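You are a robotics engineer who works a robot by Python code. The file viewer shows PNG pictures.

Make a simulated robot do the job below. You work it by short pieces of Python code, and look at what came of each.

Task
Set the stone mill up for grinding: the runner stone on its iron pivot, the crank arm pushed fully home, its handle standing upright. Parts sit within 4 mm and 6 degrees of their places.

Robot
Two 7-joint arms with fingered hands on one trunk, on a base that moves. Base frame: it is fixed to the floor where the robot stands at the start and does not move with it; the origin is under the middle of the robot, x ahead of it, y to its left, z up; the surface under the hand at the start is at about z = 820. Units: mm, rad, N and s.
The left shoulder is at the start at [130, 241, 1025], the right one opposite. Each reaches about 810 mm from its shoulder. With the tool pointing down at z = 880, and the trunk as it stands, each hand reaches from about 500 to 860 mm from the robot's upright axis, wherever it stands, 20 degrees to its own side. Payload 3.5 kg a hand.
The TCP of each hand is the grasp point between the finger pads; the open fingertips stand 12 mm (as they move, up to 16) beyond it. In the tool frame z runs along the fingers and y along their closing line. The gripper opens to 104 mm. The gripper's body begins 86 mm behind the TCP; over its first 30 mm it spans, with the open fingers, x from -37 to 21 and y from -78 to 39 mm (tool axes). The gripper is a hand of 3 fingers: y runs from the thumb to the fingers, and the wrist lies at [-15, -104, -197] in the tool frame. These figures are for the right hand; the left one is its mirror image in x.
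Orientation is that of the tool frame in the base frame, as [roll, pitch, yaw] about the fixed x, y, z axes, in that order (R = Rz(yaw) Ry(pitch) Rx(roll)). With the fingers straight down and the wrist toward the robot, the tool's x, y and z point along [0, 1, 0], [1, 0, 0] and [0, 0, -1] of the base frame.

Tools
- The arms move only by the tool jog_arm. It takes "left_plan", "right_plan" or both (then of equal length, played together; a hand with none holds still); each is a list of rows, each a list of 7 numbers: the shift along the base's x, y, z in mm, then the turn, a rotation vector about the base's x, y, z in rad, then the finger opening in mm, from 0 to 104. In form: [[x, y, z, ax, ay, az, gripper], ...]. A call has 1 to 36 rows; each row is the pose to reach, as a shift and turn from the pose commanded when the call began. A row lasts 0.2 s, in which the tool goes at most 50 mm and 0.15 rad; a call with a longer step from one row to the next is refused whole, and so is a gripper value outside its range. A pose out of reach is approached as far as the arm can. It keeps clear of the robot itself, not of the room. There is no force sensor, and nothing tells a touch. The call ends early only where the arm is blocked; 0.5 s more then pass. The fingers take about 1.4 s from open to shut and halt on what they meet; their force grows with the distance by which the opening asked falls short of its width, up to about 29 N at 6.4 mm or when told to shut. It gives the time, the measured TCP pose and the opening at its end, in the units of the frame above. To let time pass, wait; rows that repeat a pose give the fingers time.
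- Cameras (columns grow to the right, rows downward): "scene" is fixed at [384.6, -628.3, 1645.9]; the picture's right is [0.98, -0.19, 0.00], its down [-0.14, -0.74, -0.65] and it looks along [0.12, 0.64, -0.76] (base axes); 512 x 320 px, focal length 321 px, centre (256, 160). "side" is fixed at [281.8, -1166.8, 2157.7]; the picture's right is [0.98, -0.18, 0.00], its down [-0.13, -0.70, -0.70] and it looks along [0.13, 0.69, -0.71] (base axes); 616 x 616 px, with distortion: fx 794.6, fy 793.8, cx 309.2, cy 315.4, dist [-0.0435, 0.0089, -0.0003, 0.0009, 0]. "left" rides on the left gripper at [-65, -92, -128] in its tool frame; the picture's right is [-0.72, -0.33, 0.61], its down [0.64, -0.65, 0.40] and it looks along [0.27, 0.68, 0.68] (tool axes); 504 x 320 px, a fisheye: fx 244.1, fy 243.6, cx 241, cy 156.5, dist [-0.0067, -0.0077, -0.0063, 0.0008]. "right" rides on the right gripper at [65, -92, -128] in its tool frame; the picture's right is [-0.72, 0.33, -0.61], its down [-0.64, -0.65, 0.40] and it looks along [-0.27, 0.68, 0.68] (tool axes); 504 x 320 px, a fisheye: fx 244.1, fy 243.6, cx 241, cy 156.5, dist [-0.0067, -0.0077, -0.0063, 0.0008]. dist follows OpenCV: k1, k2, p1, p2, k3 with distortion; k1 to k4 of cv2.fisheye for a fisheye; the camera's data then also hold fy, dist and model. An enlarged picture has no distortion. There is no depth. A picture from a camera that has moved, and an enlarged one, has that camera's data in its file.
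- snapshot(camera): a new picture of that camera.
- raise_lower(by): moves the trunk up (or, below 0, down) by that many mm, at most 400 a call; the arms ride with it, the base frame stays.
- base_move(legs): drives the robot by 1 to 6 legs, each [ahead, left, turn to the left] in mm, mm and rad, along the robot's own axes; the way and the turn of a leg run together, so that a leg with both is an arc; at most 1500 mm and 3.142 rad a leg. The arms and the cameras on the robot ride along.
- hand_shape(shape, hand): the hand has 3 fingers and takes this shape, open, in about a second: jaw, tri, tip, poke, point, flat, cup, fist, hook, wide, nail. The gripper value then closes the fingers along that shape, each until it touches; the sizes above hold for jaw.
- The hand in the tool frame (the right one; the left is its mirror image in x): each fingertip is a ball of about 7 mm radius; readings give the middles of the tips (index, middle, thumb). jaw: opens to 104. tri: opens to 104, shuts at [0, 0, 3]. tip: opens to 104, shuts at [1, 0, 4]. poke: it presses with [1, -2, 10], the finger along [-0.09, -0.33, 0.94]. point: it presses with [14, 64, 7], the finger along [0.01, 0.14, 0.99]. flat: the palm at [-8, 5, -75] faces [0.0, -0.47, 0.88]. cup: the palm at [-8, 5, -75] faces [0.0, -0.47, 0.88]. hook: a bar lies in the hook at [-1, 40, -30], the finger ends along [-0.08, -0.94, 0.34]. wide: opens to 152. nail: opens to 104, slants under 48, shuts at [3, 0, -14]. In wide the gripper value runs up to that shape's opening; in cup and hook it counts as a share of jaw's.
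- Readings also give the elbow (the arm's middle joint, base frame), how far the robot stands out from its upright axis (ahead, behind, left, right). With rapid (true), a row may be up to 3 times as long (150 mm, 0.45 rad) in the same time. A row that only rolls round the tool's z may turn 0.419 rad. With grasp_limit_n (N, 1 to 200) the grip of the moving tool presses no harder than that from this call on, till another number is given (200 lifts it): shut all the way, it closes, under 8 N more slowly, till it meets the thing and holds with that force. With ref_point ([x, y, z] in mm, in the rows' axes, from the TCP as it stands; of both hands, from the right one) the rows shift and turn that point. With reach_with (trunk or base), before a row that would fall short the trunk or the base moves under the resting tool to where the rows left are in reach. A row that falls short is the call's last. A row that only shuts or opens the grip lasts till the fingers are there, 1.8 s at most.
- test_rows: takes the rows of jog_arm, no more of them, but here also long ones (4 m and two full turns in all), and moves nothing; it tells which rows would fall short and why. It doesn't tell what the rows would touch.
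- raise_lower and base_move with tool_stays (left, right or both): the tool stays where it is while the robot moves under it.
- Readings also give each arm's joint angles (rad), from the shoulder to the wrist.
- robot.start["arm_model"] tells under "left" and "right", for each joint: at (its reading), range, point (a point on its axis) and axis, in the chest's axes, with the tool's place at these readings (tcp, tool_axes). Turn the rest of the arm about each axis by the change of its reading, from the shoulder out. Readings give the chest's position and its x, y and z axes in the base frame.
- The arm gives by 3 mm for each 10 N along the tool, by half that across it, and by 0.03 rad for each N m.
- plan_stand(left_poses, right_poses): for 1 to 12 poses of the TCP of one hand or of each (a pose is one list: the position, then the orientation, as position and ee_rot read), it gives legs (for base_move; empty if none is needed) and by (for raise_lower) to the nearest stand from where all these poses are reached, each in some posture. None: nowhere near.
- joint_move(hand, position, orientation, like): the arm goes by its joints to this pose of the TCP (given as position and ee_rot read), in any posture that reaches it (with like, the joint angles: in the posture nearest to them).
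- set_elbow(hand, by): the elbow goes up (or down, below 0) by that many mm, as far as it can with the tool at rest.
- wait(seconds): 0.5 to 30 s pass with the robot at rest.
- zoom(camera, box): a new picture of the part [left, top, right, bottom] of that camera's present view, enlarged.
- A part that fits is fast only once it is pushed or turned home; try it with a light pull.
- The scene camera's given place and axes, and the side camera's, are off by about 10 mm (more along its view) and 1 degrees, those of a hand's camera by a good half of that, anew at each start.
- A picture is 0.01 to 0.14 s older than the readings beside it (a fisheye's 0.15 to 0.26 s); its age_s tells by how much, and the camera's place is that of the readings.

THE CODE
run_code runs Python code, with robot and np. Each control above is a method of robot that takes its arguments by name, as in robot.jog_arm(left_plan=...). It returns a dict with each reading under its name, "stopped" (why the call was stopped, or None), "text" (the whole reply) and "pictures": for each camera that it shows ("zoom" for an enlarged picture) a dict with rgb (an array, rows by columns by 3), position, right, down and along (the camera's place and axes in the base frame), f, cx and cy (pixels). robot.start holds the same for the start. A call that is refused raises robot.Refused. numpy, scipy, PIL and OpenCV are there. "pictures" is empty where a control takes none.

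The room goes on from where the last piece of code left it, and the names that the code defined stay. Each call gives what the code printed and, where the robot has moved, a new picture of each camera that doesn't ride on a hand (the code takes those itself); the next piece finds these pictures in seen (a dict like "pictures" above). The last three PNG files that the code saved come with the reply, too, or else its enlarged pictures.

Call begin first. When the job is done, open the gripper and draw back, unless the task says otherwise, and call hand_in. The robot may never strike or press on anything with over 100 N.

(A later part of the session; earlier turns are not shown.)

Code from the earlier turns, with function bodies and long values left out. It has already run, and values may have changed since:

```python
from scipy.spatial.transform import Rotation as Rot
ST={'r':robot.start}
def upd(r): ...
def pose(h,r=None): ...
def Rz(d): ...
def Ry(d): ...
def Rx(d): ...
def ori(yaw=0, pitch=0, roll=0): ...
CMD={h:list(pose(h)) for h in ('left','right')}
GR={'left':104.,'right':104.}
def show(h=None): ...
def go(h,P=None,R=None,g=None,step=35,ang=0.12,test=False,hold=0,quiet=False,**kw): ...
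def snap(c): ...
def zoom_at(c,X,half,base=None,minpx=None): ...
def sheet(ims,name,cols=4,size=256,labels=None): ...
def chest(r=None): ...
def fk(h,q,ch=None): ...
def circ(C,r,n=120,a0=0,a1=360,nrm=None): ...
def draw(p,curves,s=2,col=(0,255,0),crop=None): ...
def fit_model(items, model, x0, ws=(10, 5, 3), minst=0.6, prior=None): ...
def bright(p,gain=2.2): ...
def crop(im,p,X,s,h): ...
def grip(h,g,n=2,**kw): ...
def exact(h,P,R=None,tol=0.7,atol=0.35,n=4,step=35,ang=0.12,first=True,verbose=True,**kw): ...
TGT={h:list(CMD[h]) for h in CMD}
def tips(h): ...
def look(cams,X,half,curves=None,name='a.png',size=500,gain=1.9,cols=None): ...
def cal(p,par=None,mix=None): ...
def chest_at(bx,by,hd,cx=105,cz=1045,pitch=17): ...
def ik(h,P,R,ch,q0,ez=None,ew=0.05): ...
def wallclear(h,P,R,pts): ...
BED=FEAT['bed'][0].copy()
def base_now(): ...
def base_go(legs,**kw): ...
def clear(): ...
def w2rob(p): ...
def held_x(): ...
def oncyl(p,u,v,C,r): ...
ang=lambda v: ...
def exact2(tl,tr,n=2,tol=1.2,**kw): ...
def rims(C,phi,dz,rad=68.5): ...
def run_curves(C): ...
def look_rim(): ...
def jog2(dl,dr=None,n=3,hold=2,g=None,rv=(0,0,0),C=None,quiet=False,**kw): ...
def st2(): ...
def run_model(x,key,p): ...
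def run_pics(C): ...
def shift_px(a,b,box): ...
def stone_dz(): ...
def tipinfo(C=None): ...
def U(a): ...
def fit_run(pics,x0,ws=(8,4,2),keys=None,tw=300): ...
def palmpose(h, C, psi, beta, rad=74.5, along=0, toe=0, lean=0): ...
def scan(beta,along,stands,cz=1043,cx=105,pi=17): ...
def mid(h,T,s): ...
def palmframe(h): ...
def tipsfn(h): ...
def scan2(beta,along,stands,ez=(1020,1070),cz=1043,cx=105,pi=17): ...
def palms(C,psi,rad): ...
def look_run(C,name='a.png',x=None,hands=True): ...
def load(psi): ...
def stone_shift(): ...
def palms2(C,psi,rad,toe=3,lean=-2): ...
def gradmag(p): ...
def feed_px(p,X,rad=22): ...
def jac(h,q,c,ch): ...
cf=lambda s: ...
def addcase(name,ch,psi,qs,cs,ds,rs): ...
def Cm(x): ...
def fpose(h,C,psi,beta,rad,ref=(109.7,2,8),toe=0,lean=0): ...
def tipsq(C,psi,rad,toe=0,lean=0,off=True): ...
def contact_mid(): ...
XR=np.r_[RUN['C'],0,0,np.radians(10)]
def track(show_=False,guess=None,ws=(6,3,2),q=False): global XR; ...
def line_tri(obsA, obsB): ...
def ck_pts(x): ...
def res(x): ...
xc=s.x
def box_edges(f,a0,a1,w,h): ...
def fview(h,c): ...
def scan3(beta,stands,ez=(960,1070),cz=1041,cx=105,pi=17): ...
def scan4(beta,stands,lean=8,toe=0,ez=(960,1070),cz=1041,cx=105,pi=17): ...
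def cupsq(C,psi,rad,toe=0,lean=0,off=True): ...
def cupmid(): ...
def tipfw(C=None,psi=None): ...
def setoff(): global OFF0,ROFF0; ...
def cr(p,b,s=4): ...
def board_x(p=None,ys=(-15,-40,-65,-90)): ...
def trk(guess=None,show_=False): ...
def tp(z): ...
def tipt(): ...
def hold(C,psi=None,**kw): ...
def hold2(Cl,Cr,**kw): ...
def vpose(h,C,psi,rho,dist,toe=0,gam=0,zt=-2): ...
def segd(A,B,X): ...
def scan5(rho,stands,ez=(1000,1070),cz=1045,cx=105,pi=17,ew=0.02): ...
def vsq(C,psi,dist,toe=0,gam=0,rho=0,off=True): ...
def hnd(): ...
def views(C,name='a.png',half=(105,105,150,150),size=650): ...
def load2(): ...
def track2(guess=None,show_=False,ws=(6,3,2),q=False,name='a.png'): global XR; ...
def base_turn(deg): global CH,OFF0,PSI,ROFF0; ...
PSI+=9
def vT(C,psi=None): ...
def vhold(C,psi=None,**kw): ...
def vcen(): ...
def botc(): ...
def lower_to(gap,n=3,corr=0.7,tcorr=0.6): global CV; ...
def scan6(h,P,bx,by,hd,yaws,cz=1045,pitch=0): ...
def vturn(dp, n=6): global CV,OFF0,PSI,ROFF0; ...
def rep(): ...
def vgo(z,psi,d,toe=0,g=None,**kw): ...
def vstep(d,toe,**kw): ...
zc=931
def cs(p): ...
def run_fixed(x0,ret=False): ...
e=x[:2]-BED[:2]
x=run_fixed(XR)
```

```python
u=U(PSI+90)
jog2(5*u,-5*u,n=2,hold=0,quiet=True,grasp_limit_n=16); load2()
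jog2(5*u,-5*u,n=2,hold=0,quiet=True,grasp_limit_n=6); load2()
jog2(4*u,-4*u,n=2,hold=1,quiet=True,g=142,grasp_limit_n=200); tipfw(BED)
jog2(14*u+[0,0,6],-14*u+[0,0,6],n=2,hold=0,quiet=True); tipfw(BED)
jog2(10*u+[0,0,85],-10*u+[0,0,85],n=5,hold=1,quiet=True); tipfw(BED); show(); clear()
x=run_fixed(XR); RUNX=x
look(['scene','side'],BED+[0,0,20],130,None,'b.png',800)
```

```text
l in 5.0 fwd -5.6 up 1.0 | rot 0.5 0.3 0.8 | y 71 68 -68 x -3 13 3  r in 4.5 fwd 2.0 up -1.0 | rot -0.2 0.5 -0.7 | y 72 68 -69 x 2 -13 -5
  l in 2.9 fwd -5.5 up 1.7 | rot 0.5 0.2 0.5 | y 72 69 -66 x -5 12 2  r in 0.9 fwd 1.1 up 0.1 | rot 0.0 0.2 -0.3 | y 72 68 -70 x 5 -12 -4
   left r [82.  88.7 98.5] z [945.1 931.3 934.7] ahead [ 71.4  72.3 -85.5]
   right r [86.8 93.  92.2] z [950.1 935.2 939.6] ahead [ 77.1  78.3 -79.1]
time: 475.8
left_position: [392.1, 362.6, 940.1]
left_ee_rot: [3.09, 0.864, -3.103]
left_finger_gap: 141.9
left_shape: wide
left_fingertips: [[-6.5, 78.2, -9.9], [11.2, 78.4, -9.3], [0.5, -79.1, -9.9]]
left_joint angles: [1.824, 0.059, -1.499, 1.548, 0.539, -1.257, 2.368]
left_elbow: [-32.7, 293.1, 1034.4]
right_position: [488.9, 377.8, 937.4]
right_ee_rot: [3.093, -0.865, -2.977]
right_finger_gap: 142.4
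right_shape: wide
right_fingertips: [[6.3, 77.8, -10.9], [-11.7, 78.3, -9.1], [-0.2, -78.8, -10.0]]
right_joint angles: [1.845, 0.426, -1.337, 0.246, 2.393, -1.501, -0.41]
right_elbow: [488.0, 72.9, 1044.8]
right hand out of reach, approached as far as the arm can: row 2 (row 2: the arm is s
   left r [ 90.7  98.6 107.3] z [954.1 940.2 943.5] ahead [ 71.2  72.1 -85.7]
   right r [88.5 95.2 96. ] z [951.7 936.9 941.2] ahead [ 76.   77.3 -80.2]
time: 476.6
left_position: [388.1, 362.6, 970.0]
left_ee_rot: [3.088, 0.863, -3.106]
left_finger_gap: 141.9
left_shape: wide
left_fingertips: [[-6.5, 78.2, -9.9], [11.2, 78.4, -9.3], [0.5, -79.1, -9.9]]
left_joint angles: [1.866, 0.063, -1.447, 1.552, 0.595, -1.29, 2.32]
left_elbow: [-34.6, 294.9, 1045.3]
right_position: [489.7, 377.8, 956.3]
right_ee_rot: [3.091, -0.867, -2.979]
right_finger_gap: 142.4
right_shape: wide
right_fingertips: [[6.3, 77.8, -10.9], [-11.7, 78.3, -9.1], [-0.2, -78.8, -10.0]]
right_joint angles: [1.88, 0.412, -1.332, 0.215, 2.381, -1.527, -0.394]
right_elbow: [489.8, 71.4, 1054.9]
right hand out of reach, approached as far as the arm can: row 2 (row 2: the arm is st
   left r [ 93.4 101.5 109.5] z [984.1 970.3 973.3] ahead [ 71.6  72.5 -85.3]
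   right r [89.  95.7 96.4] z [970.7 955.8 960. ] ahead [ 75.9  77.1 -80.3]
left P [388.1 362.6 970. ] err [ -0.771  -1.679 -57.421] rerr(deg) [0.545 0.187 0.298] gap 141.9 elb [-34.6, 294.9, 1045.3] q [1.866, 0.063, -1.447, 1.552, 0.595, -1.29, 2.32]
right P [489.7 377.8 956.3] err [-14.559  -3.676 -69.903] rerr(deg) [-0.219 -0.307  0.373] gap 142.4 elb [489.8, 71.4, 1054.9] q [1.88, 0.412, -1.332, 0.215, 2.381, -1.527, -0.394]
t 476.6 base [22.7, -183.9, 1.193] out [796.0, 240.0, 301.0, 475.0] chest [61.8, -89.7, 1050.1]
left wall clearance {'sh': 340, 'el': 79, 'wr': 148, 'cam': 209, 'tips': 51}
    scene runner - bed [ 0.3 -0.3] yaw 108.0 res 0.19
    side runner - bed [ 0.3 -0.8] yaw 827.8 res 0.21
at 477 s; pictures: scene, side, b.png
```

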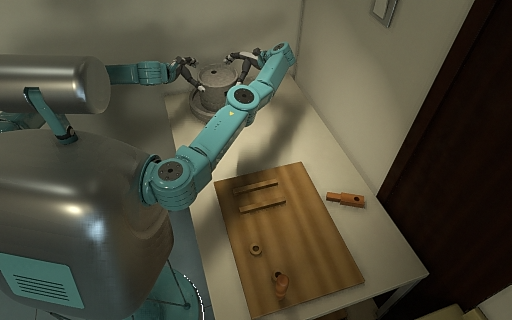

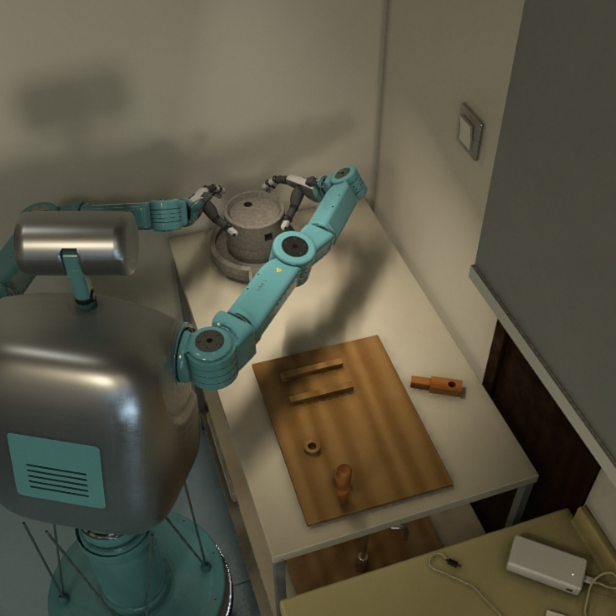

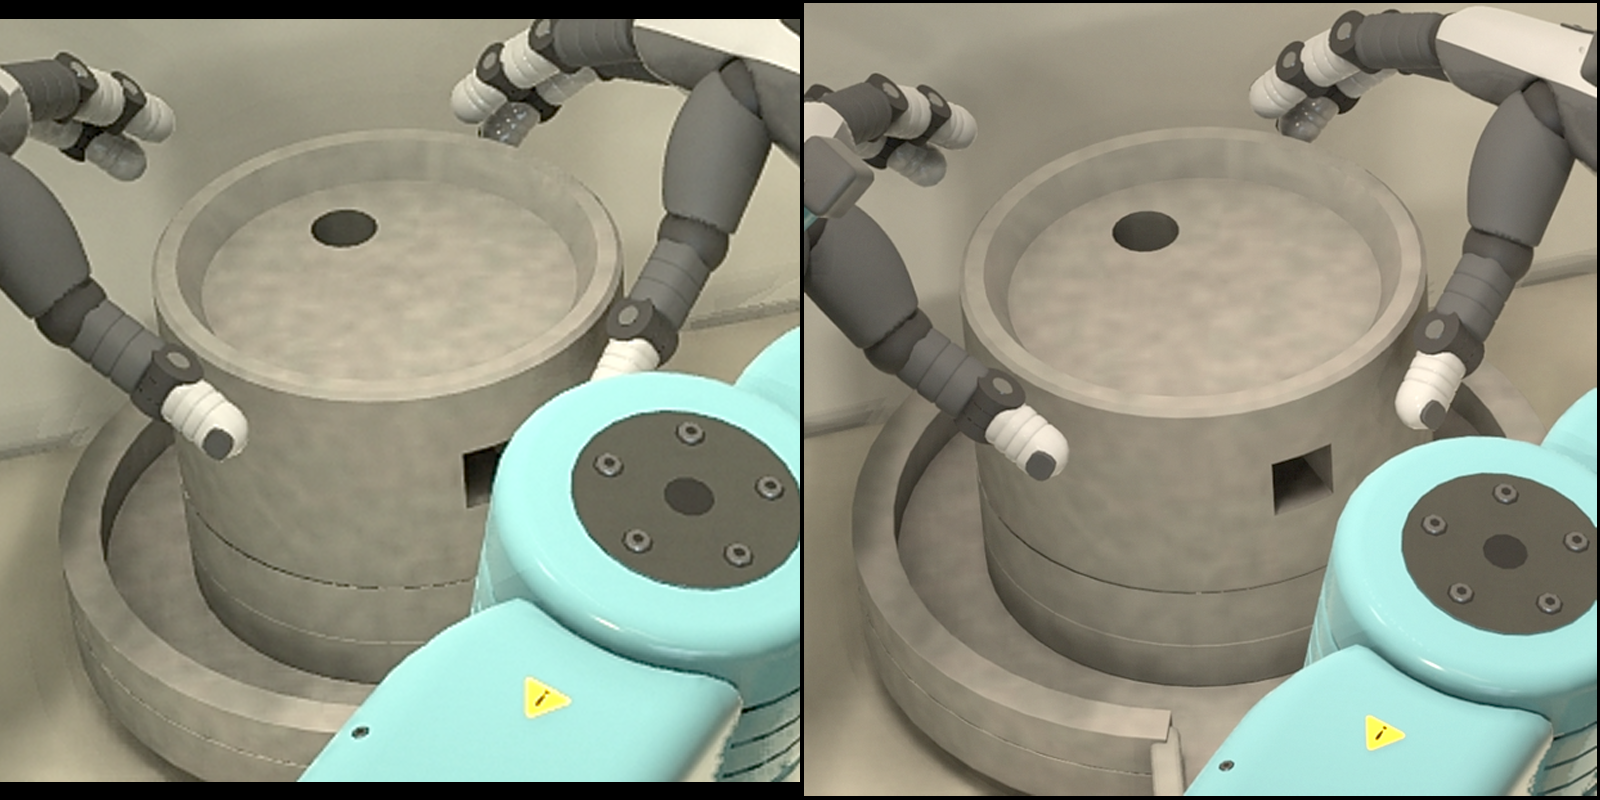

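```python
def resync():
    for h in ('left','right'):
        P,R=pose(h); CMD[h]=[P.copy(),R.copy()]; TGT[h]=list(CMD[h])
resync()
jog2([0,0,12],[0,0,14],n=3,hold=1,rv=(0,0,np.radians(-8)),C=np.array([BED[0],BED[1],940.]),quiet=True); show(); tipfw(BED)
```

```text
left P [387.4 370.9 981.6] err [ 0.439  0.133 -0.4  ] rerr(deg) [-0.062  0.122 -0.234] gap 141.9 elb [-53.4, 300.3, 1053.9] q [1.881, 0.129, -1.431, 1.529, 0.698, -1.117, 2.155]
right P [490.3 369.6 967.8] err [ 0.612 -2.079 -2.5  ] rerr(deg) [ 0.068  0.288 -0.224] gap 142.4 elb [549.6, 0.8, 1040.9] q [1.81, 0.73, -1.286, 0.862, 2.3, -1.197, -0.058]
t 477.9 base [22.7, -183.9, 1.193] out [787.0, 240.0, 310.0, 491.0] chest [62.4, -90.8, 1050.3]
   left r [ 93.1 101.3 109.3] z [995.6 982.1 985. ] ahead [ 79.3  81.8 -74.7]
   right r [87.8 94.6 98.3] z [982.3 967.3 971.4] ahead [ 66.5  66.3 -89.1]
at 478 s; pictures: scene, side
```

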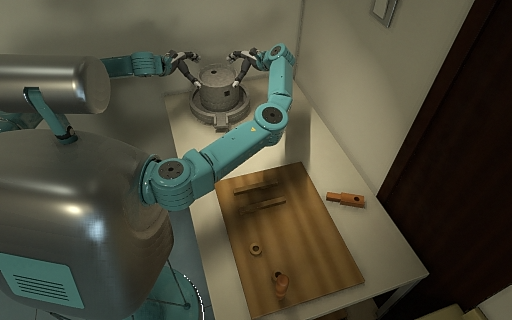

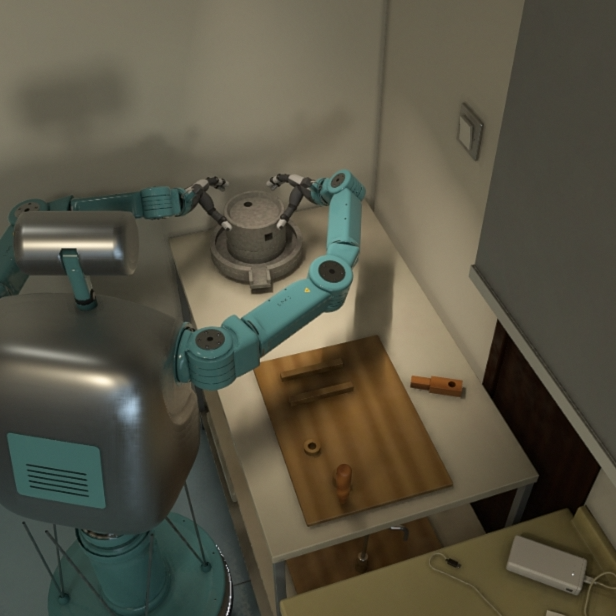

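```python
jog2([0,-15,75],[10,-15,90],n=6,hold=0,rv=(0,0,np.radians(-10)),C=np.array([BED[0],BED[1],940.]),quiet=True); clear(); tipfw(BED)
jog2([-10,-50,10],[35,-60,10],n=4,hold=1,quiet=True); clear()
b,hd=base_now()
base_go([[0,0,np.radians(25-hd)]]); hnd()
```

```text
left wall clearance {'sh': 339, 'el': 70, 'wr': 101, 'cam': 182, 'tips': 49}
   left r [ 77.9  86.8 118.9] z [1070.2 1056.7 1060. ] ahead [ 69.9  74.3 -76.6]
   right r [ 86.3  94.5 115.1] z [1075.5 1060.7 1065. ] ahead [  40.6   38.6 -110. ]
left wall clearance {'sh': 339, 'el': 68, 'wr': 150, 'cam': 230, 'tips': 98}
time: 483.2
left P [ 625.2  -66.4 1067. ] err [ 0.069 -1.852 -0.3  ] rerr(deg) [0.08 0.09 0.07] gap 141.9 elb [294.6, 228.4, 1101.5] q [2.026, 0.164, -1.316, 1.616, 0.949, -1.15, 1.998]
right P [ 719.3 -192.3 1069.2] err [-2.219 -0.716 -1.3  ] rerr(deg) [-0.023  0.029 -0.187] gap 142.4 elb [493.8, -507.3, 1073.2] q [1.991, 1.058, -1.279, 1.227, 2.224, -1.201, 0.286]
t 483.2 base [22.3, -183.4, 0.429] out [722.0, 240.0, 323.0, 558.0] chest [117.9, -141.5, 1050.0]
left wall clearance {'sh': 296, 'el': 185, 'wr': 437, 'cam': 561, 'tips': 538}
right arm axis to handle top 165
at 483 s; pictures: scene, side
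```

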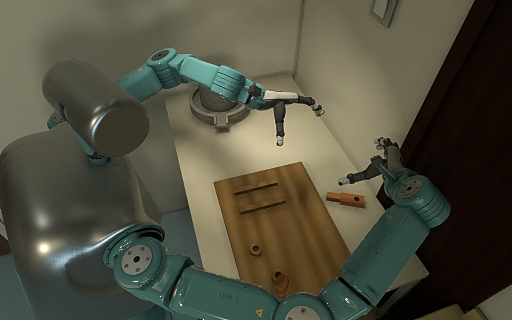

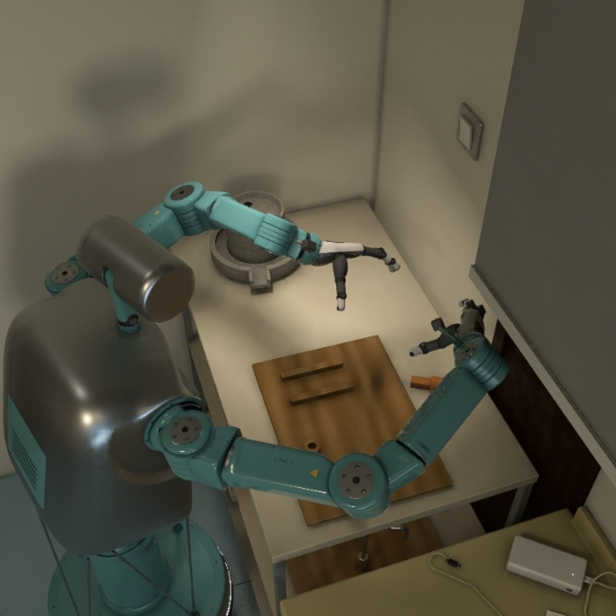

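```python
upd(robot.hand_shape(shape='jaw',hand='left')); upd(robot.hand_shape(shape='tri',hand='right')); GR['left']=104; GR['right']=104
jog2([0,0,0],n=1,hold=0,g=50,quiet=True); print(ST['r']['right_fingertips'])
print(xc)
b,hd=base_now()
for loc in ((380,230,1000),(420,200,1020)):
  for yaw,pitch,roll in ((-20,35,0),(-40,20,0)):
    Pw=b+Rz(hd)@np.array(loc,float); R=ori(hd+yaw,pitch,roll)
    q_,e,pts,m=ik('left',Pw,R,chest(),np.array(ST['r']['left_joint angles']),1000,0.02)
    s=''
    for H in (hd,40,50,55):
        D=Rz(H-hd); pp=[b+D@(p-b) for p in pts]; s+=' hd%d %s'%(H,{k:int(v) for k,v in wallclear('left',b+D@(Pw-b),D@R,pp).items()})
    print(loc,yaw,pitch,np.round(Pw),'e%.0f m%.2f'%(e,m),np.round(q_,1),np.round(pts[3]),s)
CK=np.array([750.4,-137.0,831.1])-32*U(158.1)
for H in (5,15,25): scan6('right',CK+[0,0,10],b[0],b[1],H,[68]); scan6('right',CK+[0,0,110],b[0],b[1],H,[68,40,10])
P=BED+107*U(288); P[2]=940
for H in (40,45,50,55): scan6('right',P,b[0],b[1],H,[18]); scan6('right',P+50*U(288),b[0],b[1],H,[18])
```

```text
[[7.7, 31.6, 4.0], [-9.5, 32.5, 3.7], [-0.4, -32.9, 2.9]]
[ 750.45  -136.956  831.13     2.759   67.498   31.563   19.608    0.967   -1.175    0.488    0.522    0.429   -0.765]
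(380, 230, 1000) -20 35 [ 272.  184. 1000.] e92 m0.00 [ 3.   1.8 -2.   2.5  1.6 -1.1  0.4] [-104.  349.  992.]  hd24 {'sh': 296, 'el': 16, 'wr': 130, 'cam': 336} hd40 {'sh': 294, 'el': 52, 'wr': 105, 'cam': 308} hd50 {'sh': 302, 'el': 94, 'wr': 99, 'cam': 301} hd55 {'sh': 310, 'el': 121, 'wr': 102, 'cam': 302}
(380, 230, 1000) -40 20 [ 272.  184. 1000.] e23 m0.00 [ 3.   1.7 -2.   2.5  1.9 -1.1  0.2] [ -91.  359. 1021.]  hd24 {'sh': 296, 'el': 8, 'wr': 146, 'cam': 288} hd40 {'sh': 294, 'el': 40, 'wr': 118, 'cam': 260} hd50 {'sh': 302, 'el': 81, 'wr': 117, 'cam': 255} hd55 {'sh': 310, 'el': 107, 'wr': 118, 'cam': 257}
(420, 200, 1020) -20 35 [ 321.  173. 1020.] e72 m0.00 [ 2.6  1.5 -1.7  2.5  1.4 -1.   0.8] [ -52.  373. 1080.]  hd24 {'sh': 296, 'el': 0, 'wr': 187, 'cam': 353} hd40 {'sh': 294, 'el': 21, 'wr': 142, 'cam': 311} hd50 {'sh': 302, 'el': 55, 'wr': 125, 'cam': 296} hd55 {'sh': 310, 'el': 79, 'wr': 122, 'cam': 292}
(420, 200, 1020) -40 20 [ 321.  173. 1020.] e1 m0.00 [ 1.2  1.2 -0.1  2.5  1.6 -1.3  0.5] [   2.  383. 1000.]  hd24 {'sh': 296, 'el': -2, 'wr': 181, 'cam': 304} hd40 {'sh': 294, 'el': 3, 'wr': 144, 'cam': 263} hd50 {'sh': 302, 'el': 29, 'wr': 133, 'cam': 250} hd55 {'sh': 310, 'el': 48, 'wr': 131, 'cam': 247}
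right base 22 -183 hd5: | 68: e22 m0.16 ez1037 w709
right base 22 -183 hd5: | 68: e28 m0.16 ez1087 w710 | 40: e0 m0.27 ez1080 w666 | 10: e0 m0.35 ez1080 w611
right base 22 -183 hd15: | 68: e0 m0.64 ez1000 w706
right base 22 -183 hd15: | 68: e0 m0.50 ez1079 w706 | 40: e0 m0.83 ez1079 w666 | 10: e0 m0.68 ez1079 w611
right base 22 -183 hd25: | 68: e0 m0.85 ez999 w706
right base 22 -183 hd25: | 68: e0 m0.80 ez1079 w706 | 40: e0 m0.86 ez1080 w666 | 10: e0 m0.63 ez1079 w611
right base 22 -183 hd40: | 18: e0 m0.23 ez1080 w168
right base 22 -183 hd40: | 18: e0 m0.41 ez1159 w217
right base 22 -183 hd45: | 18: e0 m0.37 ez1159 w168
right base 22 -183 hd45: | 18: e0 m0.47 ez1159 w217
right base 22 -183 hd50: | 18: e0 m0.48 ez1160 w168
right base 22 -183 hd50: | 18: e0 m0.43 ez1159 w217
right base 22 -183 hd55: | 18: e0 m0.43 ez1159 w168
right base 22 -183 hd55: | 18: e0 m0.39 ez1159 w217
at 488 s; pictures: scene, side
```

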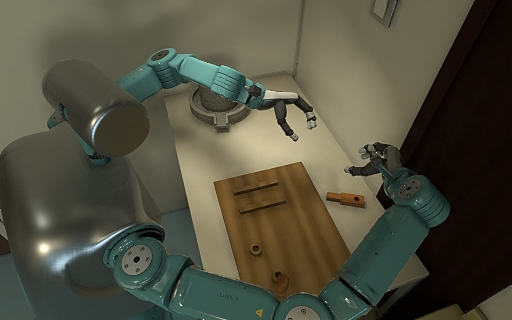

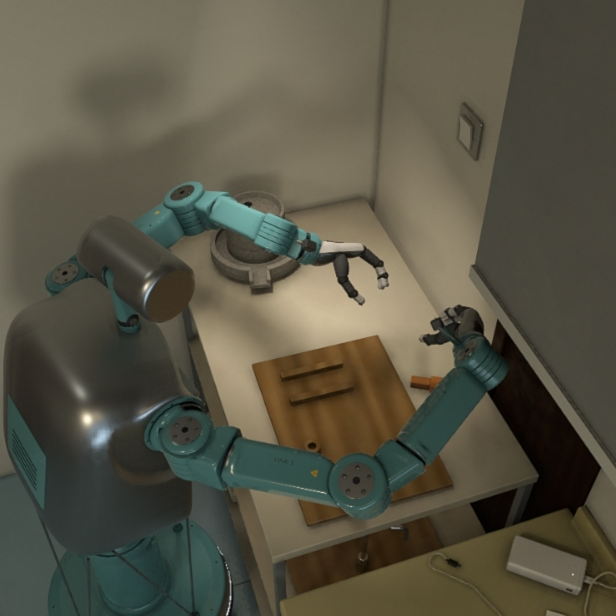

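```python
b,hd=base_now(); Pl,Rl=pose('left'); print(w2rob(Pl),ang(Rl[:,1])-hd)
for loc in ((560,100,1280),(600,130,1250),(560,160,1300),(620,180,1220),(560,60,1000),(540,120,960)):
  for dy in (0,-15):
    Pw=b+Rz(hd)@np.array(loc,float); R=Rz(dy)@Rl
    q_,e,pts,m=ik('left',Pw,R,chest(),np.array(ST['r']['left_joint angles']),1020+(loc[2]-1000)*0.35,0.02)
    s=''
    for H in (hd,40,50):
        D=Rz(H-hd); pp=[b+D@(p-b) for p in pts]; w=wallclear('left',b+D@(Pw-b),D@R,pp); s+=' hd%d el%d wr%d tcp%s'%(H,w['el'],w['wr'],np.round(b+D@(Pw-b))[:2])
    print(loc,dy,'e%.0f m%.2f'%(e,m),np.round(q_,1),np.round(pts[3]),s)
ch=chest_at(b[0],b[1],50,105,1048,17); P=BED+107*U(288); P[2]=940
q_,e,pts,m=ik('right',P,ori(18),ch,np.array([2.2,0.6,-1.1,1.5,1.4,-1.6,0.9]),1150,0.02); print(np.round(q_,2),np.round(pts))
```

```text
[ 597.456 -143.965 1067.   ] 8.124553811697158
(560, 100, 1280) 0 e0 m0.10 [ 2.   0.3 -0.3  1.5  1.1 -1.9  1.3] [ 259.  271. 1125.]  hd24 el139 wr216 tcp[490. 140.] hd40 el77 wr139 tcp[387. 253.] hd50 el55 wr100 tcp[306. 310.]
(560, 100, 1280) -15 e0 m0.18 [ 2.1  0.3 -0.3  1.3  1.3 -1.8  1.1] [ 255.  275. 1127.]  hd24 el135 wr176 tcp[490. 140.] hd40 el74 wr92 tcp[387. 253.] hd50 el53 wr56 tcp[306. 310.]
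(600, 130, 1250) 0 e0 m0.28 [ 2.   0.4 -0.5  1.4  1.2 -1.7  1.2] [ 233.  304. 1108.]  hd24 el103 wr175 tcp[514. 184.] hd40 el48 wr92 tcp[398. 302.] hd50 el32 wr51 tcp[308. 360.]
(600, 130, 1250) -15 e0 m0.29 [ 2.   0.4 -0.4  1.2  1.3 -1.7  0.9] [ 240.  297. 1112.]  hd24 el112 wr135 tcp[514. 184.] hd40 el55 wr45 tcp[398. 302.] hd50 el37 wr7 tcp[308. 360.]
(560, 160, 1300) 0 e0 m0.06 [ 2.1  0.4 -0.3  1.4  1.1 -1.9  1.2] [ 236.  290. 1139.]  hd24 el118 wr158 tcp[465. 195.] hd40 el62 wr88 tcp[348. 299.] hd50 el45 wr56 tcp[260. 348.]
(560, 160, 1300) -15 e0 m0.09 [ 2.1  0.3 -0.2  1.2  1.3 -1.9  0.9] [ 237.  285. 1146.]  hd24 el122 wr119 tcp[465. 195.] hd40 el66 wr42 tcp[348. 299.] hd50 el48 wr12 tcp[260. 348.]
(620, 180, 1220) 0 e0 m0.45 [ 2.   0.6 -0.6  1.4  1.4 -1.6  1.2] [ 187.  341. 1097.]  hd24 el61 wr121 tcp[511. 238.] hd40 el18 wr39 tcp[382. 353.] hd50 el11 wr1 tcp[283. 407.]
(620, 180, 1220) -15 e0 m0.35 [ 2.   0.5 -0.5  1.2  1.4 -1.7  0.8] [ 214.  322. 1097.]  hd24 el83 wr82 tcp[511. 238.] hd40 el33 wr-7 tcp[382. 353.] hd50 el20 wr-42 tcp[283. 407.]
(560, 60, 1000) 0 e0 m0.33 [ 1.7  0.8 -1.1  2.2  1.  -1.1  1.8] [ 143.  366. 1020.]  hd24 el30 wr254 tcp[507. 104.] hd40 el0 wr172 tcp[413. 222.] hd50 el1 wr129 tcp[336. 284.]
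(560, 60, 1000) -15 e0 m0.49 [ 1.7  0.9 -1.1  2.   1.4 -0.9  1.3] [ 135.  369. 1020.]  hd24 el27 wr214 tcp[507. 104.] hd40 el-1 wr126 tcp[413. 222.] hd50 el1 wr86 tcp[336. 284.]
(540, 120, 960) 0 e0 m0.22 [ 1.5  1.1 -1.1  2.3  1.  -0.9  1.7] [  65.  384. 1006.]  hd24 el4 wr203 tcp[463. 150.] hd40 el-6 wr133 tcp[359. 256.] hd50 el9 wr99 tcp[277. 307.]
(540, 120, 960) -15 e0 m0.40 [ 1.5  1.1 -1.1  2.1  1.5 -0.8  1.2] [  66.  383. 1006.]  hd24 el4 wr163 tcp[463. 150.] hd40 el-6 wr86 tcp[359. 256.] hd50 el9 wr55 tcp[277. 307.]
[ 2.25  0.14 -1.82  1.35  1.35 -1.58  1.73] [[ 235. -200. 1042.]
 [ 286. -243. 1042.]
 [ 350. -188. 1076.]
 [ 480.  -36. 1150.]
 [ 465.   56. 1154.]
 [ 384.  226. 1137.]
 [ 416.  237. 1093.]]
at 488 s; pictures: none, as the robot has not moved
```

```python
q0=np.array(ST['r']['left_joint angles']); print(q0)
for q in ([1.6,0.1,-0.2,1.8,0.95,-1.15,1.7],[1.7,0.05,-0.15,1.7,0.95,-1.15,1.5],[1.5,0.1,-0.2,1.9,0.95,-1.0,1.5],[1.8,0.1,-0.3,1.7,0.95,-1.15,1.5]):
    P,R,pts=fk('left',np.array(q)); s=''
    for H in (hd,40,50,55):
        D=Rz(H-hd); pp=[b+D@(p-b) for p in pts]; w=wallclear('left',b+D@(P-b),D@R,pp); s+=' hd%d el%d wr%d cam%d'%(H,w['el'],w['wr'],w['cam'])
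    D=Rz(50-hd)
    print(q,'tcp',np.round(w2rob(P)),'el',np.round(w2rob(pts[3])),'wr',np.round(w2rob(pts[5])),s,'| at 50: tcp',np.round(b+D@(P-b)),'wr',np.round(b+D@(pts[5]-b)))
```

```text
[ 2.026  0.166 -1.316  1.616  0.951 -1.148  1.997]
[1.6, 0.1, -0.2, 1.8, 0.95, -1.15, 1.7] tcp [ 561.   17. 1329.] el [420. 265. 994.] wr [ 462.  207. 1265.]  hd24 el182 wr240 cam325 hd40 el110 wr152 cam229 hd50 el81 wr110 cam182 hd55 el72 wr95 cam163 | at 50: tcp [ 370.  257. 1329.] wr [ 160.  303. 1265.]
[1.7, 0.05, -0.15, 1.7, 0.95, -1.15, 1.5] tcp [ 557.   19. 1368.] el [ 424.  251. 1024.] wr [ 463.  210. 1298.]  hd24 el194 wr237 cam330 hd40 el120 wr149 cam237 hd50 el88 wr107 cam191 hd55 el78 wr92 cam173 | at 50: tcp [ 366.  255. 1368.] wr [ 160.  306. 1298.]
[1.5, 0.1, -0.2, 1.9, 0.95, -1.0, 1.5] tcp [ 539.   17. 1322.] el [413. 265. 965.] wr [ 454.  205. 1235.]  hd24 el184 wr244 cam335 hd40 el114 wr157 cam246 hd50 el85 wr116 cam203 hd55 el77 wr101 cam185 | at 50: tcp [ 356.  241. 1322.] wr [ 157.  296. 1235.]
[1.8, 0.1, -0.3, 1.7, 0.95, -1.15, 1.5] tcp [ 537.  -17. 1368.] el [ 424.  262. 1054.] wr [ 442.  179. 1320.]  hd24 el184 wr273 cam380 hd40 el110 wr186 cam289 hd50 el80 wr144 cam242 hd55 el70 wr128 cam222 | at 50: tcp [ 381.  216. 1368.] wr [ 169.  270. 1320.]
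at 488 s; pictures: none, as the robot has not moved
```

```python
def jmove(h,q):
    P,R,pts=fk(h,np.array(q,float))
    r=upd(robot.joint_move(hand=h,position=[float(v) for v in P],orientation=[float(v) for v in Rot.from_matrix(R).as_euler('xyz')],like=[float(v) for v in q]))
    P,R=pose(h); CMD[h]=[P.copy(),R.copy()]; TGT[h]=list(CMD[h]); print(r['text'].split('\n')[0], r.get('stopped')); show(h)
jmove('left',[1.75,0.1,-0.25,1.7,0.95,-1.15,1.5]); clear()
go('right',CK+[0,0,170],ori(68.1),g=70,test=True)
```

```text
time: 489.8 None
left P [ 524.3   46.2 1359.9] err [0. 0. 0.] rerr(deg) [0. 0. 0.] gap 49.2 elb [275.3, 268.9, 1054.2] q [1.805, 0.25, -0.408, 1.693, 1.045, -1.005, 1.595]
t 489.8 base [22.3, -183.5, 0.429] out [698.0, 240.0, 370.0, 558.0] chest [117.8, -141.2, 1049.0]
left wall clearance {'sh': 296, 'el': 145, 'wr': 253, 'cam': 355, 'tips': 453}
every row is in reach
right fingertips at the last pose, as now bent (base frame): [[781.0, -116.0, 996.0], [797.0, -122.0, 996.0], [764.0, -179.0, 997.0]]
at 490 s; pictures: scene, side
```

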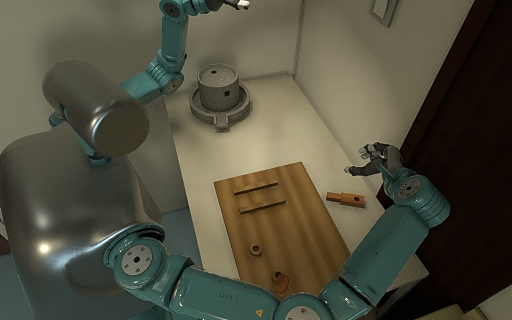

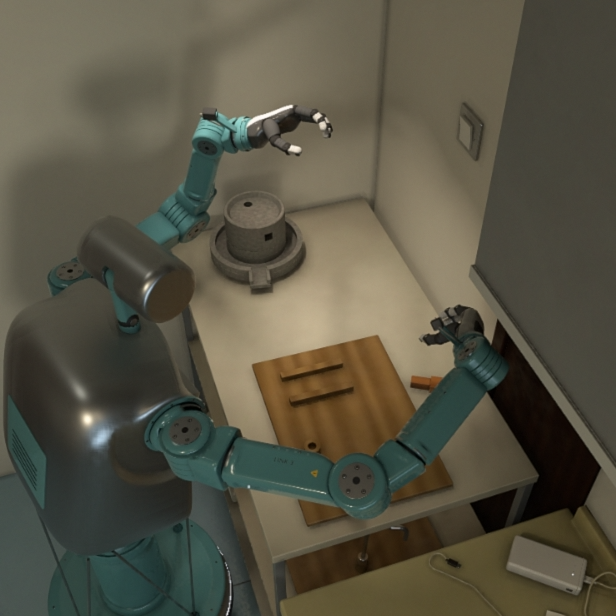

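```python
x=run_fixed([446.3,374.4,0,0,0,np.radians(107.8)]); RUNC=np.array([x[0],x[1],967.1]); RYAW=107.9
def sock_model(x,key,p):
    # x: azimuth(rad), z centre, width, height ; on the runner's wall
    d=U(np.degrees(x[0])); l=U(np.degrees(x[0])+90); w=x[2]/2; hh=x[3]/2; C=np.array([RUNC[0],RUNC[1],x[1]])
    f=lambda a,c: C+np.sqrt(74.5**2-a*a)*d+a*l+np.array([0,0,c])
    s=np.linspace(-0.8,0.8,10)
    return np.array({'l':[f(-w,t*hh) for t in s],'r':[f(w,t*hh) for t in s],'t':[f(t*w,hh) for t in s],'b':[f(t*w,-hh) for t in s]}[key])
ims=[]
for c in ('scene','side'):
    p=cal(zoom_at(c,RUNC+74.5*U(288)-[0,0,35],40,cal(snap(c))))
    xs,e=fit_model([(p,k) for k in 'lrtb'],sock_model,[np.radians(288),931.8,21.2,21.2],ws=(8,4,2),minst=0.3)
    print(c,np.degrees(xs[0]),xs[1:],e); ims.append(crop(draw(bright(p,2.0),[sock_model(xs,k,p) for k in 'lrtb'],3),p,RUNC+74.5*U(288)-[0,0,35],3,250))
sheet(ims,'a.png',2,600)
go('right',CK+[0,0,170],ori(68.1),g=70,hold=1); hnd()
```

```text
scene runner - bed [ 0.3 -0.4] yaw 108.0 res 0.19
    side runner - bed [ 0.4 -0.7] yaw 108.0 res 0.22
scene 288.08835756694685 [931.774  20.945  20.872] 0.019747412623430285
side 288.09881331316996 [931.576  21.019  20.911] 0.0188119793960323
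right P [ 776.  -148.6  999.6] err [-4.091  0.336 -1.5  ] rerr(deg) [ 0.021 -0.194 -0.021] gap 70.8 elb [530.1, -394.0, 1103.4] q [2.096, 0.668, -1.426, 0.918, 1.84, -1.333, -0.478]
t 492.4 base [22.3, -183.5, 0.429] out [761.0, 240.0, 370.0, 469.0] chest [118.7, -140.6, 1047.7]
right arm axis to handle top 150
at 492 s; pictures: scene, side, a.png
```

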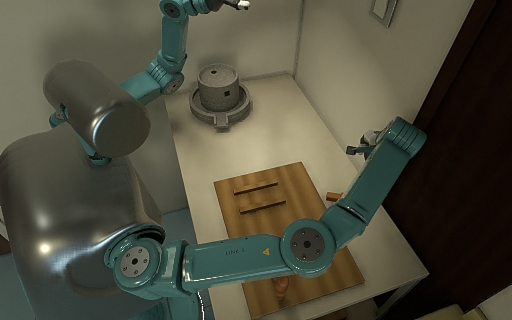

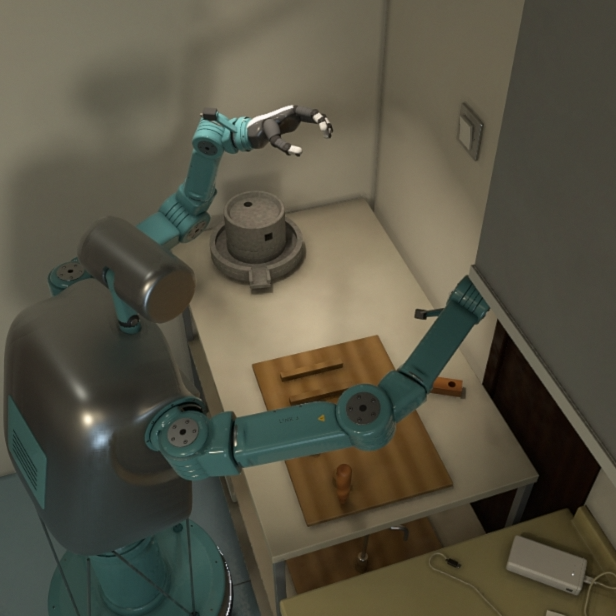

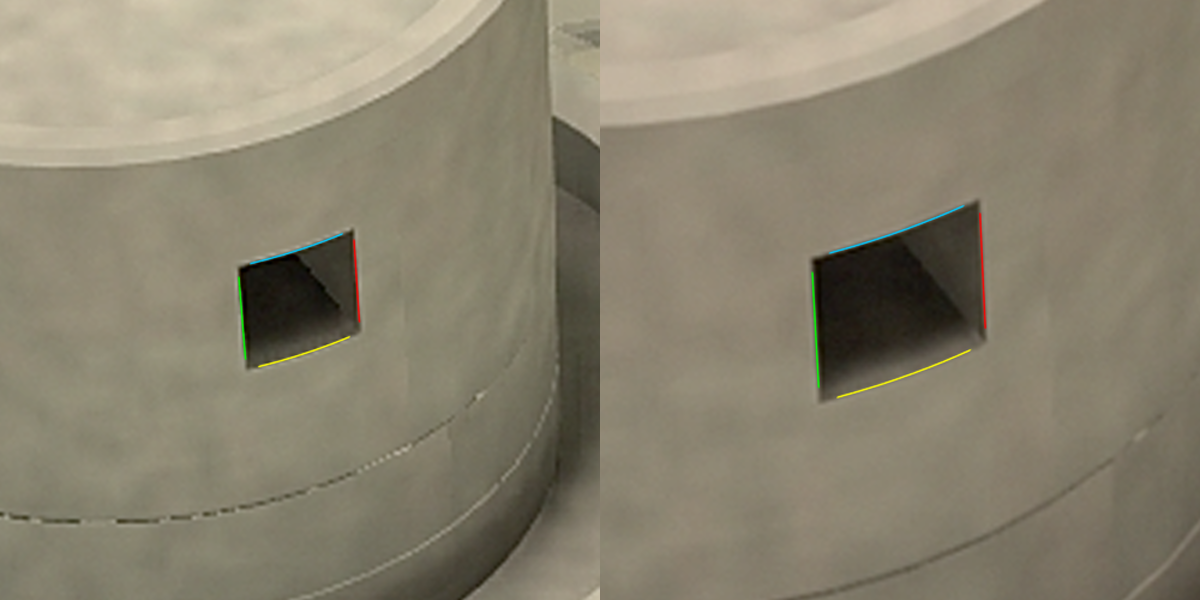

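```python
exact('right',CK+[0,0,70],ori(68.1),n=1); hnd(); show('right')
CKD=dict(L=67.5,W=31.56,H=19.6,TL=41.5,TW=19.6,TH=19.6)
def ck_frame(x):
    # x: shoulder centre(3), yaw, pitch (tenon up +), roll
    R=Rz(np.degrees(x[3]))@Ry(-np.degrees(x[4]))@Rx(np.degrees(x[5])); O=np.array(x[:3])
    return lambda a,b,c: O+R@np.array([a,b,c])
def ck_curves(x):
    f=ck_frame(x); D=CKD
    hole=np.array([f(-45.6+8.3*np.cos(t),8.3*np.sin(t),D['H']/2) for t in np.linspace(0,2*np.pi,30)])
    return box_edges(f,-D['L'],0,D['W'],D['H'])+box_edges(f,0,D['TL'],D['TW'],D['TH'])+[hole]
XC=np.array([750.4,-137.0,831.1,np.radians(158.1),0,0])
p=cal(zoom_at('right',XC[:3]-12*U(158),70,cal(snap('right'))),mix=1.0)
sheet([draw(bright(p,1.6),ck_curves(XC),2),draw(bright(p,1.6),[],2)],'a.png',2,900)
```

```text
right at [ 779.1 -149.6  900.4] rest [0.991 0.664 0.7  ] [-0.063  0.087  0.135] cmd-meas [5.863 0.876 2.22 ] elb [533.0, -419.6, 1056.3] gap 70.8
right arm axis to handle top 114
right P [ 779.1 -149.6  900.4] err [-5.863 -0.876 -2.22 ] rerr(deg) [ 0.063 -0.087 -0.135] gap 70.8 elb [533.0, -419.6, 1056.3] q [1.909, 0.75, -1.452, 1.063, 1.815, -1.136, -0.483]
t 494.5 base [22.3, -183.5, 0.429] out [763.0, 240.0, 370.0, 489.0] chest [118.4, -140.7, 1048.2]
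at 495 s; pictures: scene, side, a.png
```

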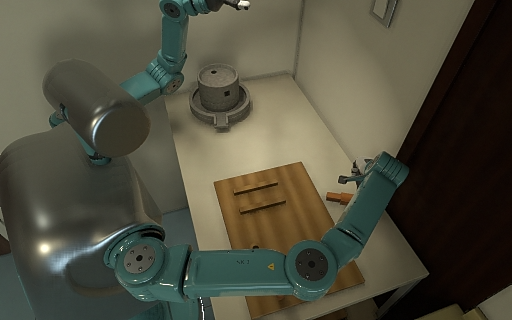

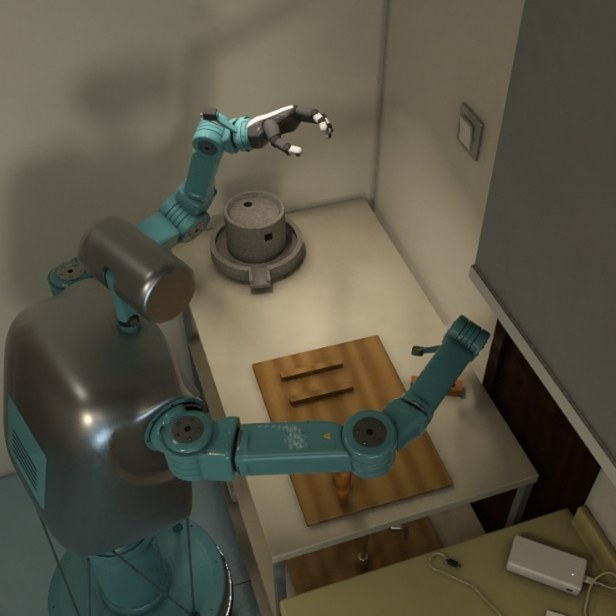

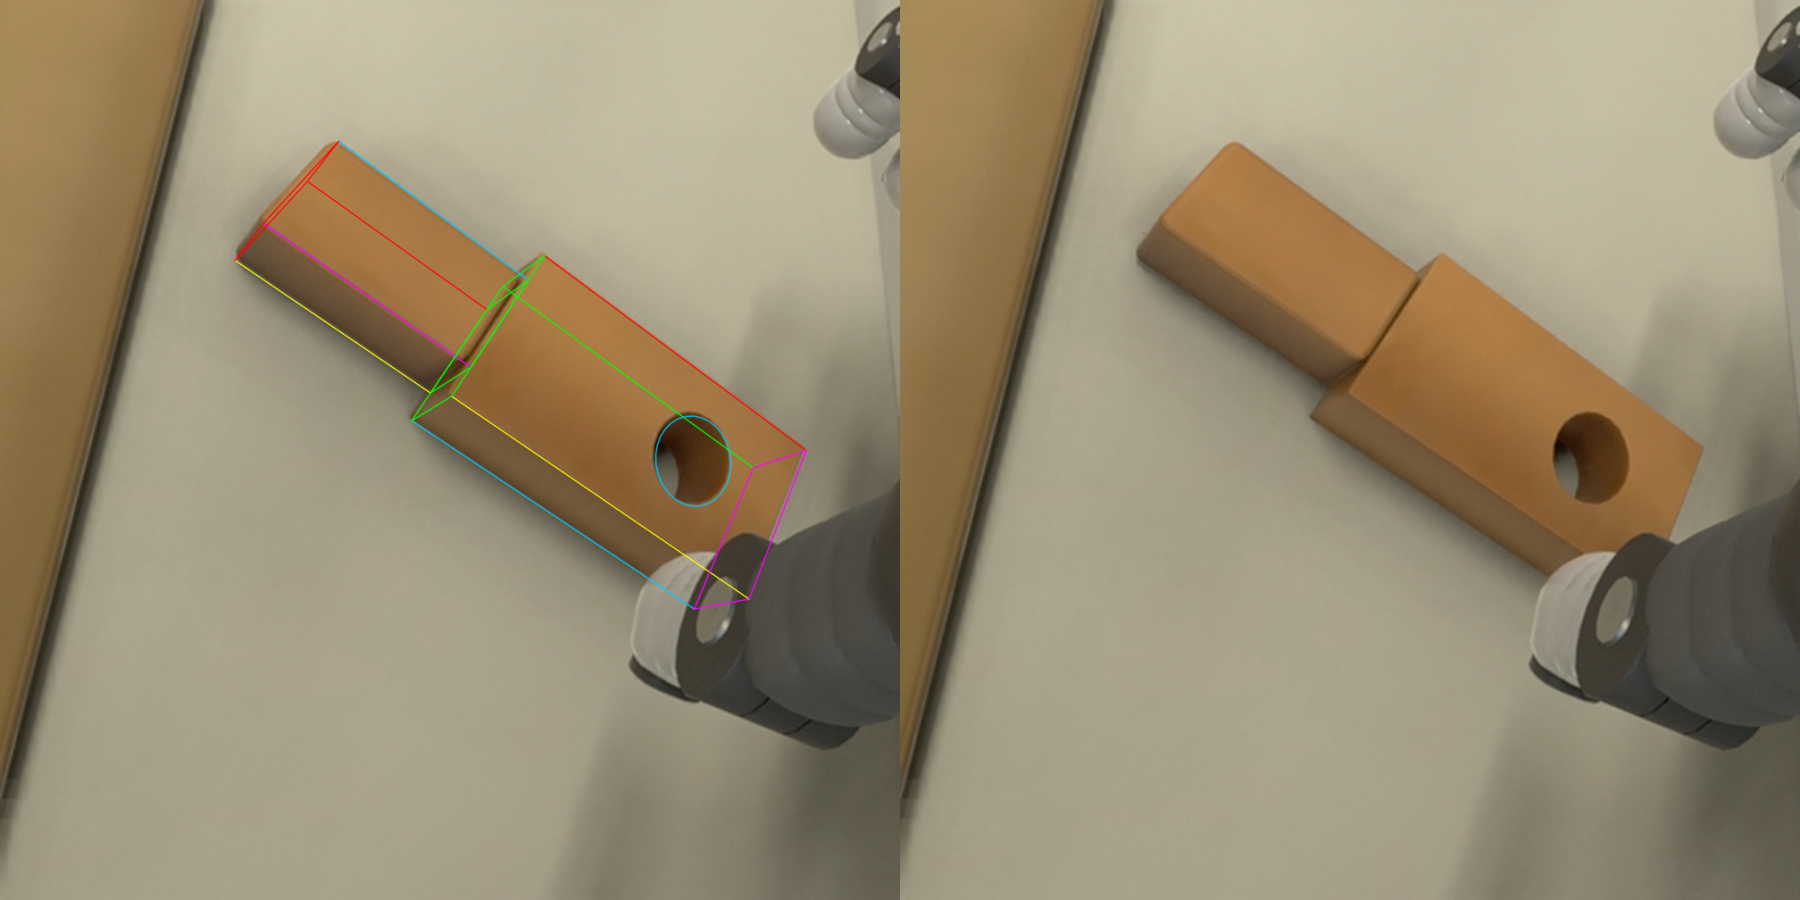

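```python
Rk=ori(68.1); CKg=np.array([750.2,-136.7,831.1])-32*U(158.1)
exact('right',CKg+[0,0,25],Rk,g=54,n=1); hnd()
exact('right',CKg+[0,0,4.6],Rk,n=2); hnd(); print(tips('right')-CKg)
grip('right',0,n=3,grasp_limit_n=5); print(ST['r']['right_fingertips'],ST['r']['right_finger_gap'])
grip('right',0,n=3,grasp_limit_n=25); print(ST['r']['right_fingertips'],ST['r']['right_finger_gap'],pose('right')[0])
p=cal(zoom_at('right',XC[:3]-12*U(158),70,cal(snap('right'))),mix=1.0)
sheet([draw(bright(p,1.6),ck_curves(XC),2),draw(bright(p,1.6),[],2)],'a.png',2,900)
```

```text
right at [ 779.  -149.2  856.2] rest [ 0.891  0.564 -0.1  ] [-0.169  0.13   0.135] cmd-meas [4.963 0.856 0.38 ] elb [533.7, -418.7, 1037.5] gap 53.6
right arm axis to handle top 96
right at [ 780.1 -149.1  835.3] rest [-0.209  0.464  0.4  ] [-0.169  0.13   0.135] cmd-meas [ 2.663 -0.444  0.88 ] elb [531.0, -419.9, 1022.5] gap 53.6
right arm axis to handle top 88
[[  5.358  34.902   0.116]
 [ 21.819  28.129   0.734]
 [-12.488 -32.642   1.676]]
right ask 0 gap 27.1 tips [[9.6, 17.8, 3.8], [-9.0, 19.7, 4.1], [-0.2, -24.4, 3.2]] P [780.2, -149.2, 835.2]
[[9.6, 17.8, 3.8], [-9.0, 19.7, 4.1], [-0.2, -24.4, 3.2]] 27.1
right ask 0 gap 21.8 tips [[8.0, 16.7, 3.9], [-9.3, 18.0, 3.2], [-0.6, -22.6, 2.7]] P [780.1, -149.2, 835.2]
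[[8.0, 16.7, 3.9], [-9.3, 18.0, 3.2], [-0.6, -22.6, 2.7]] 21.8 [ 780.1 -149.2  835.2]
at 500 s; pictures: scene, side, a.png
```

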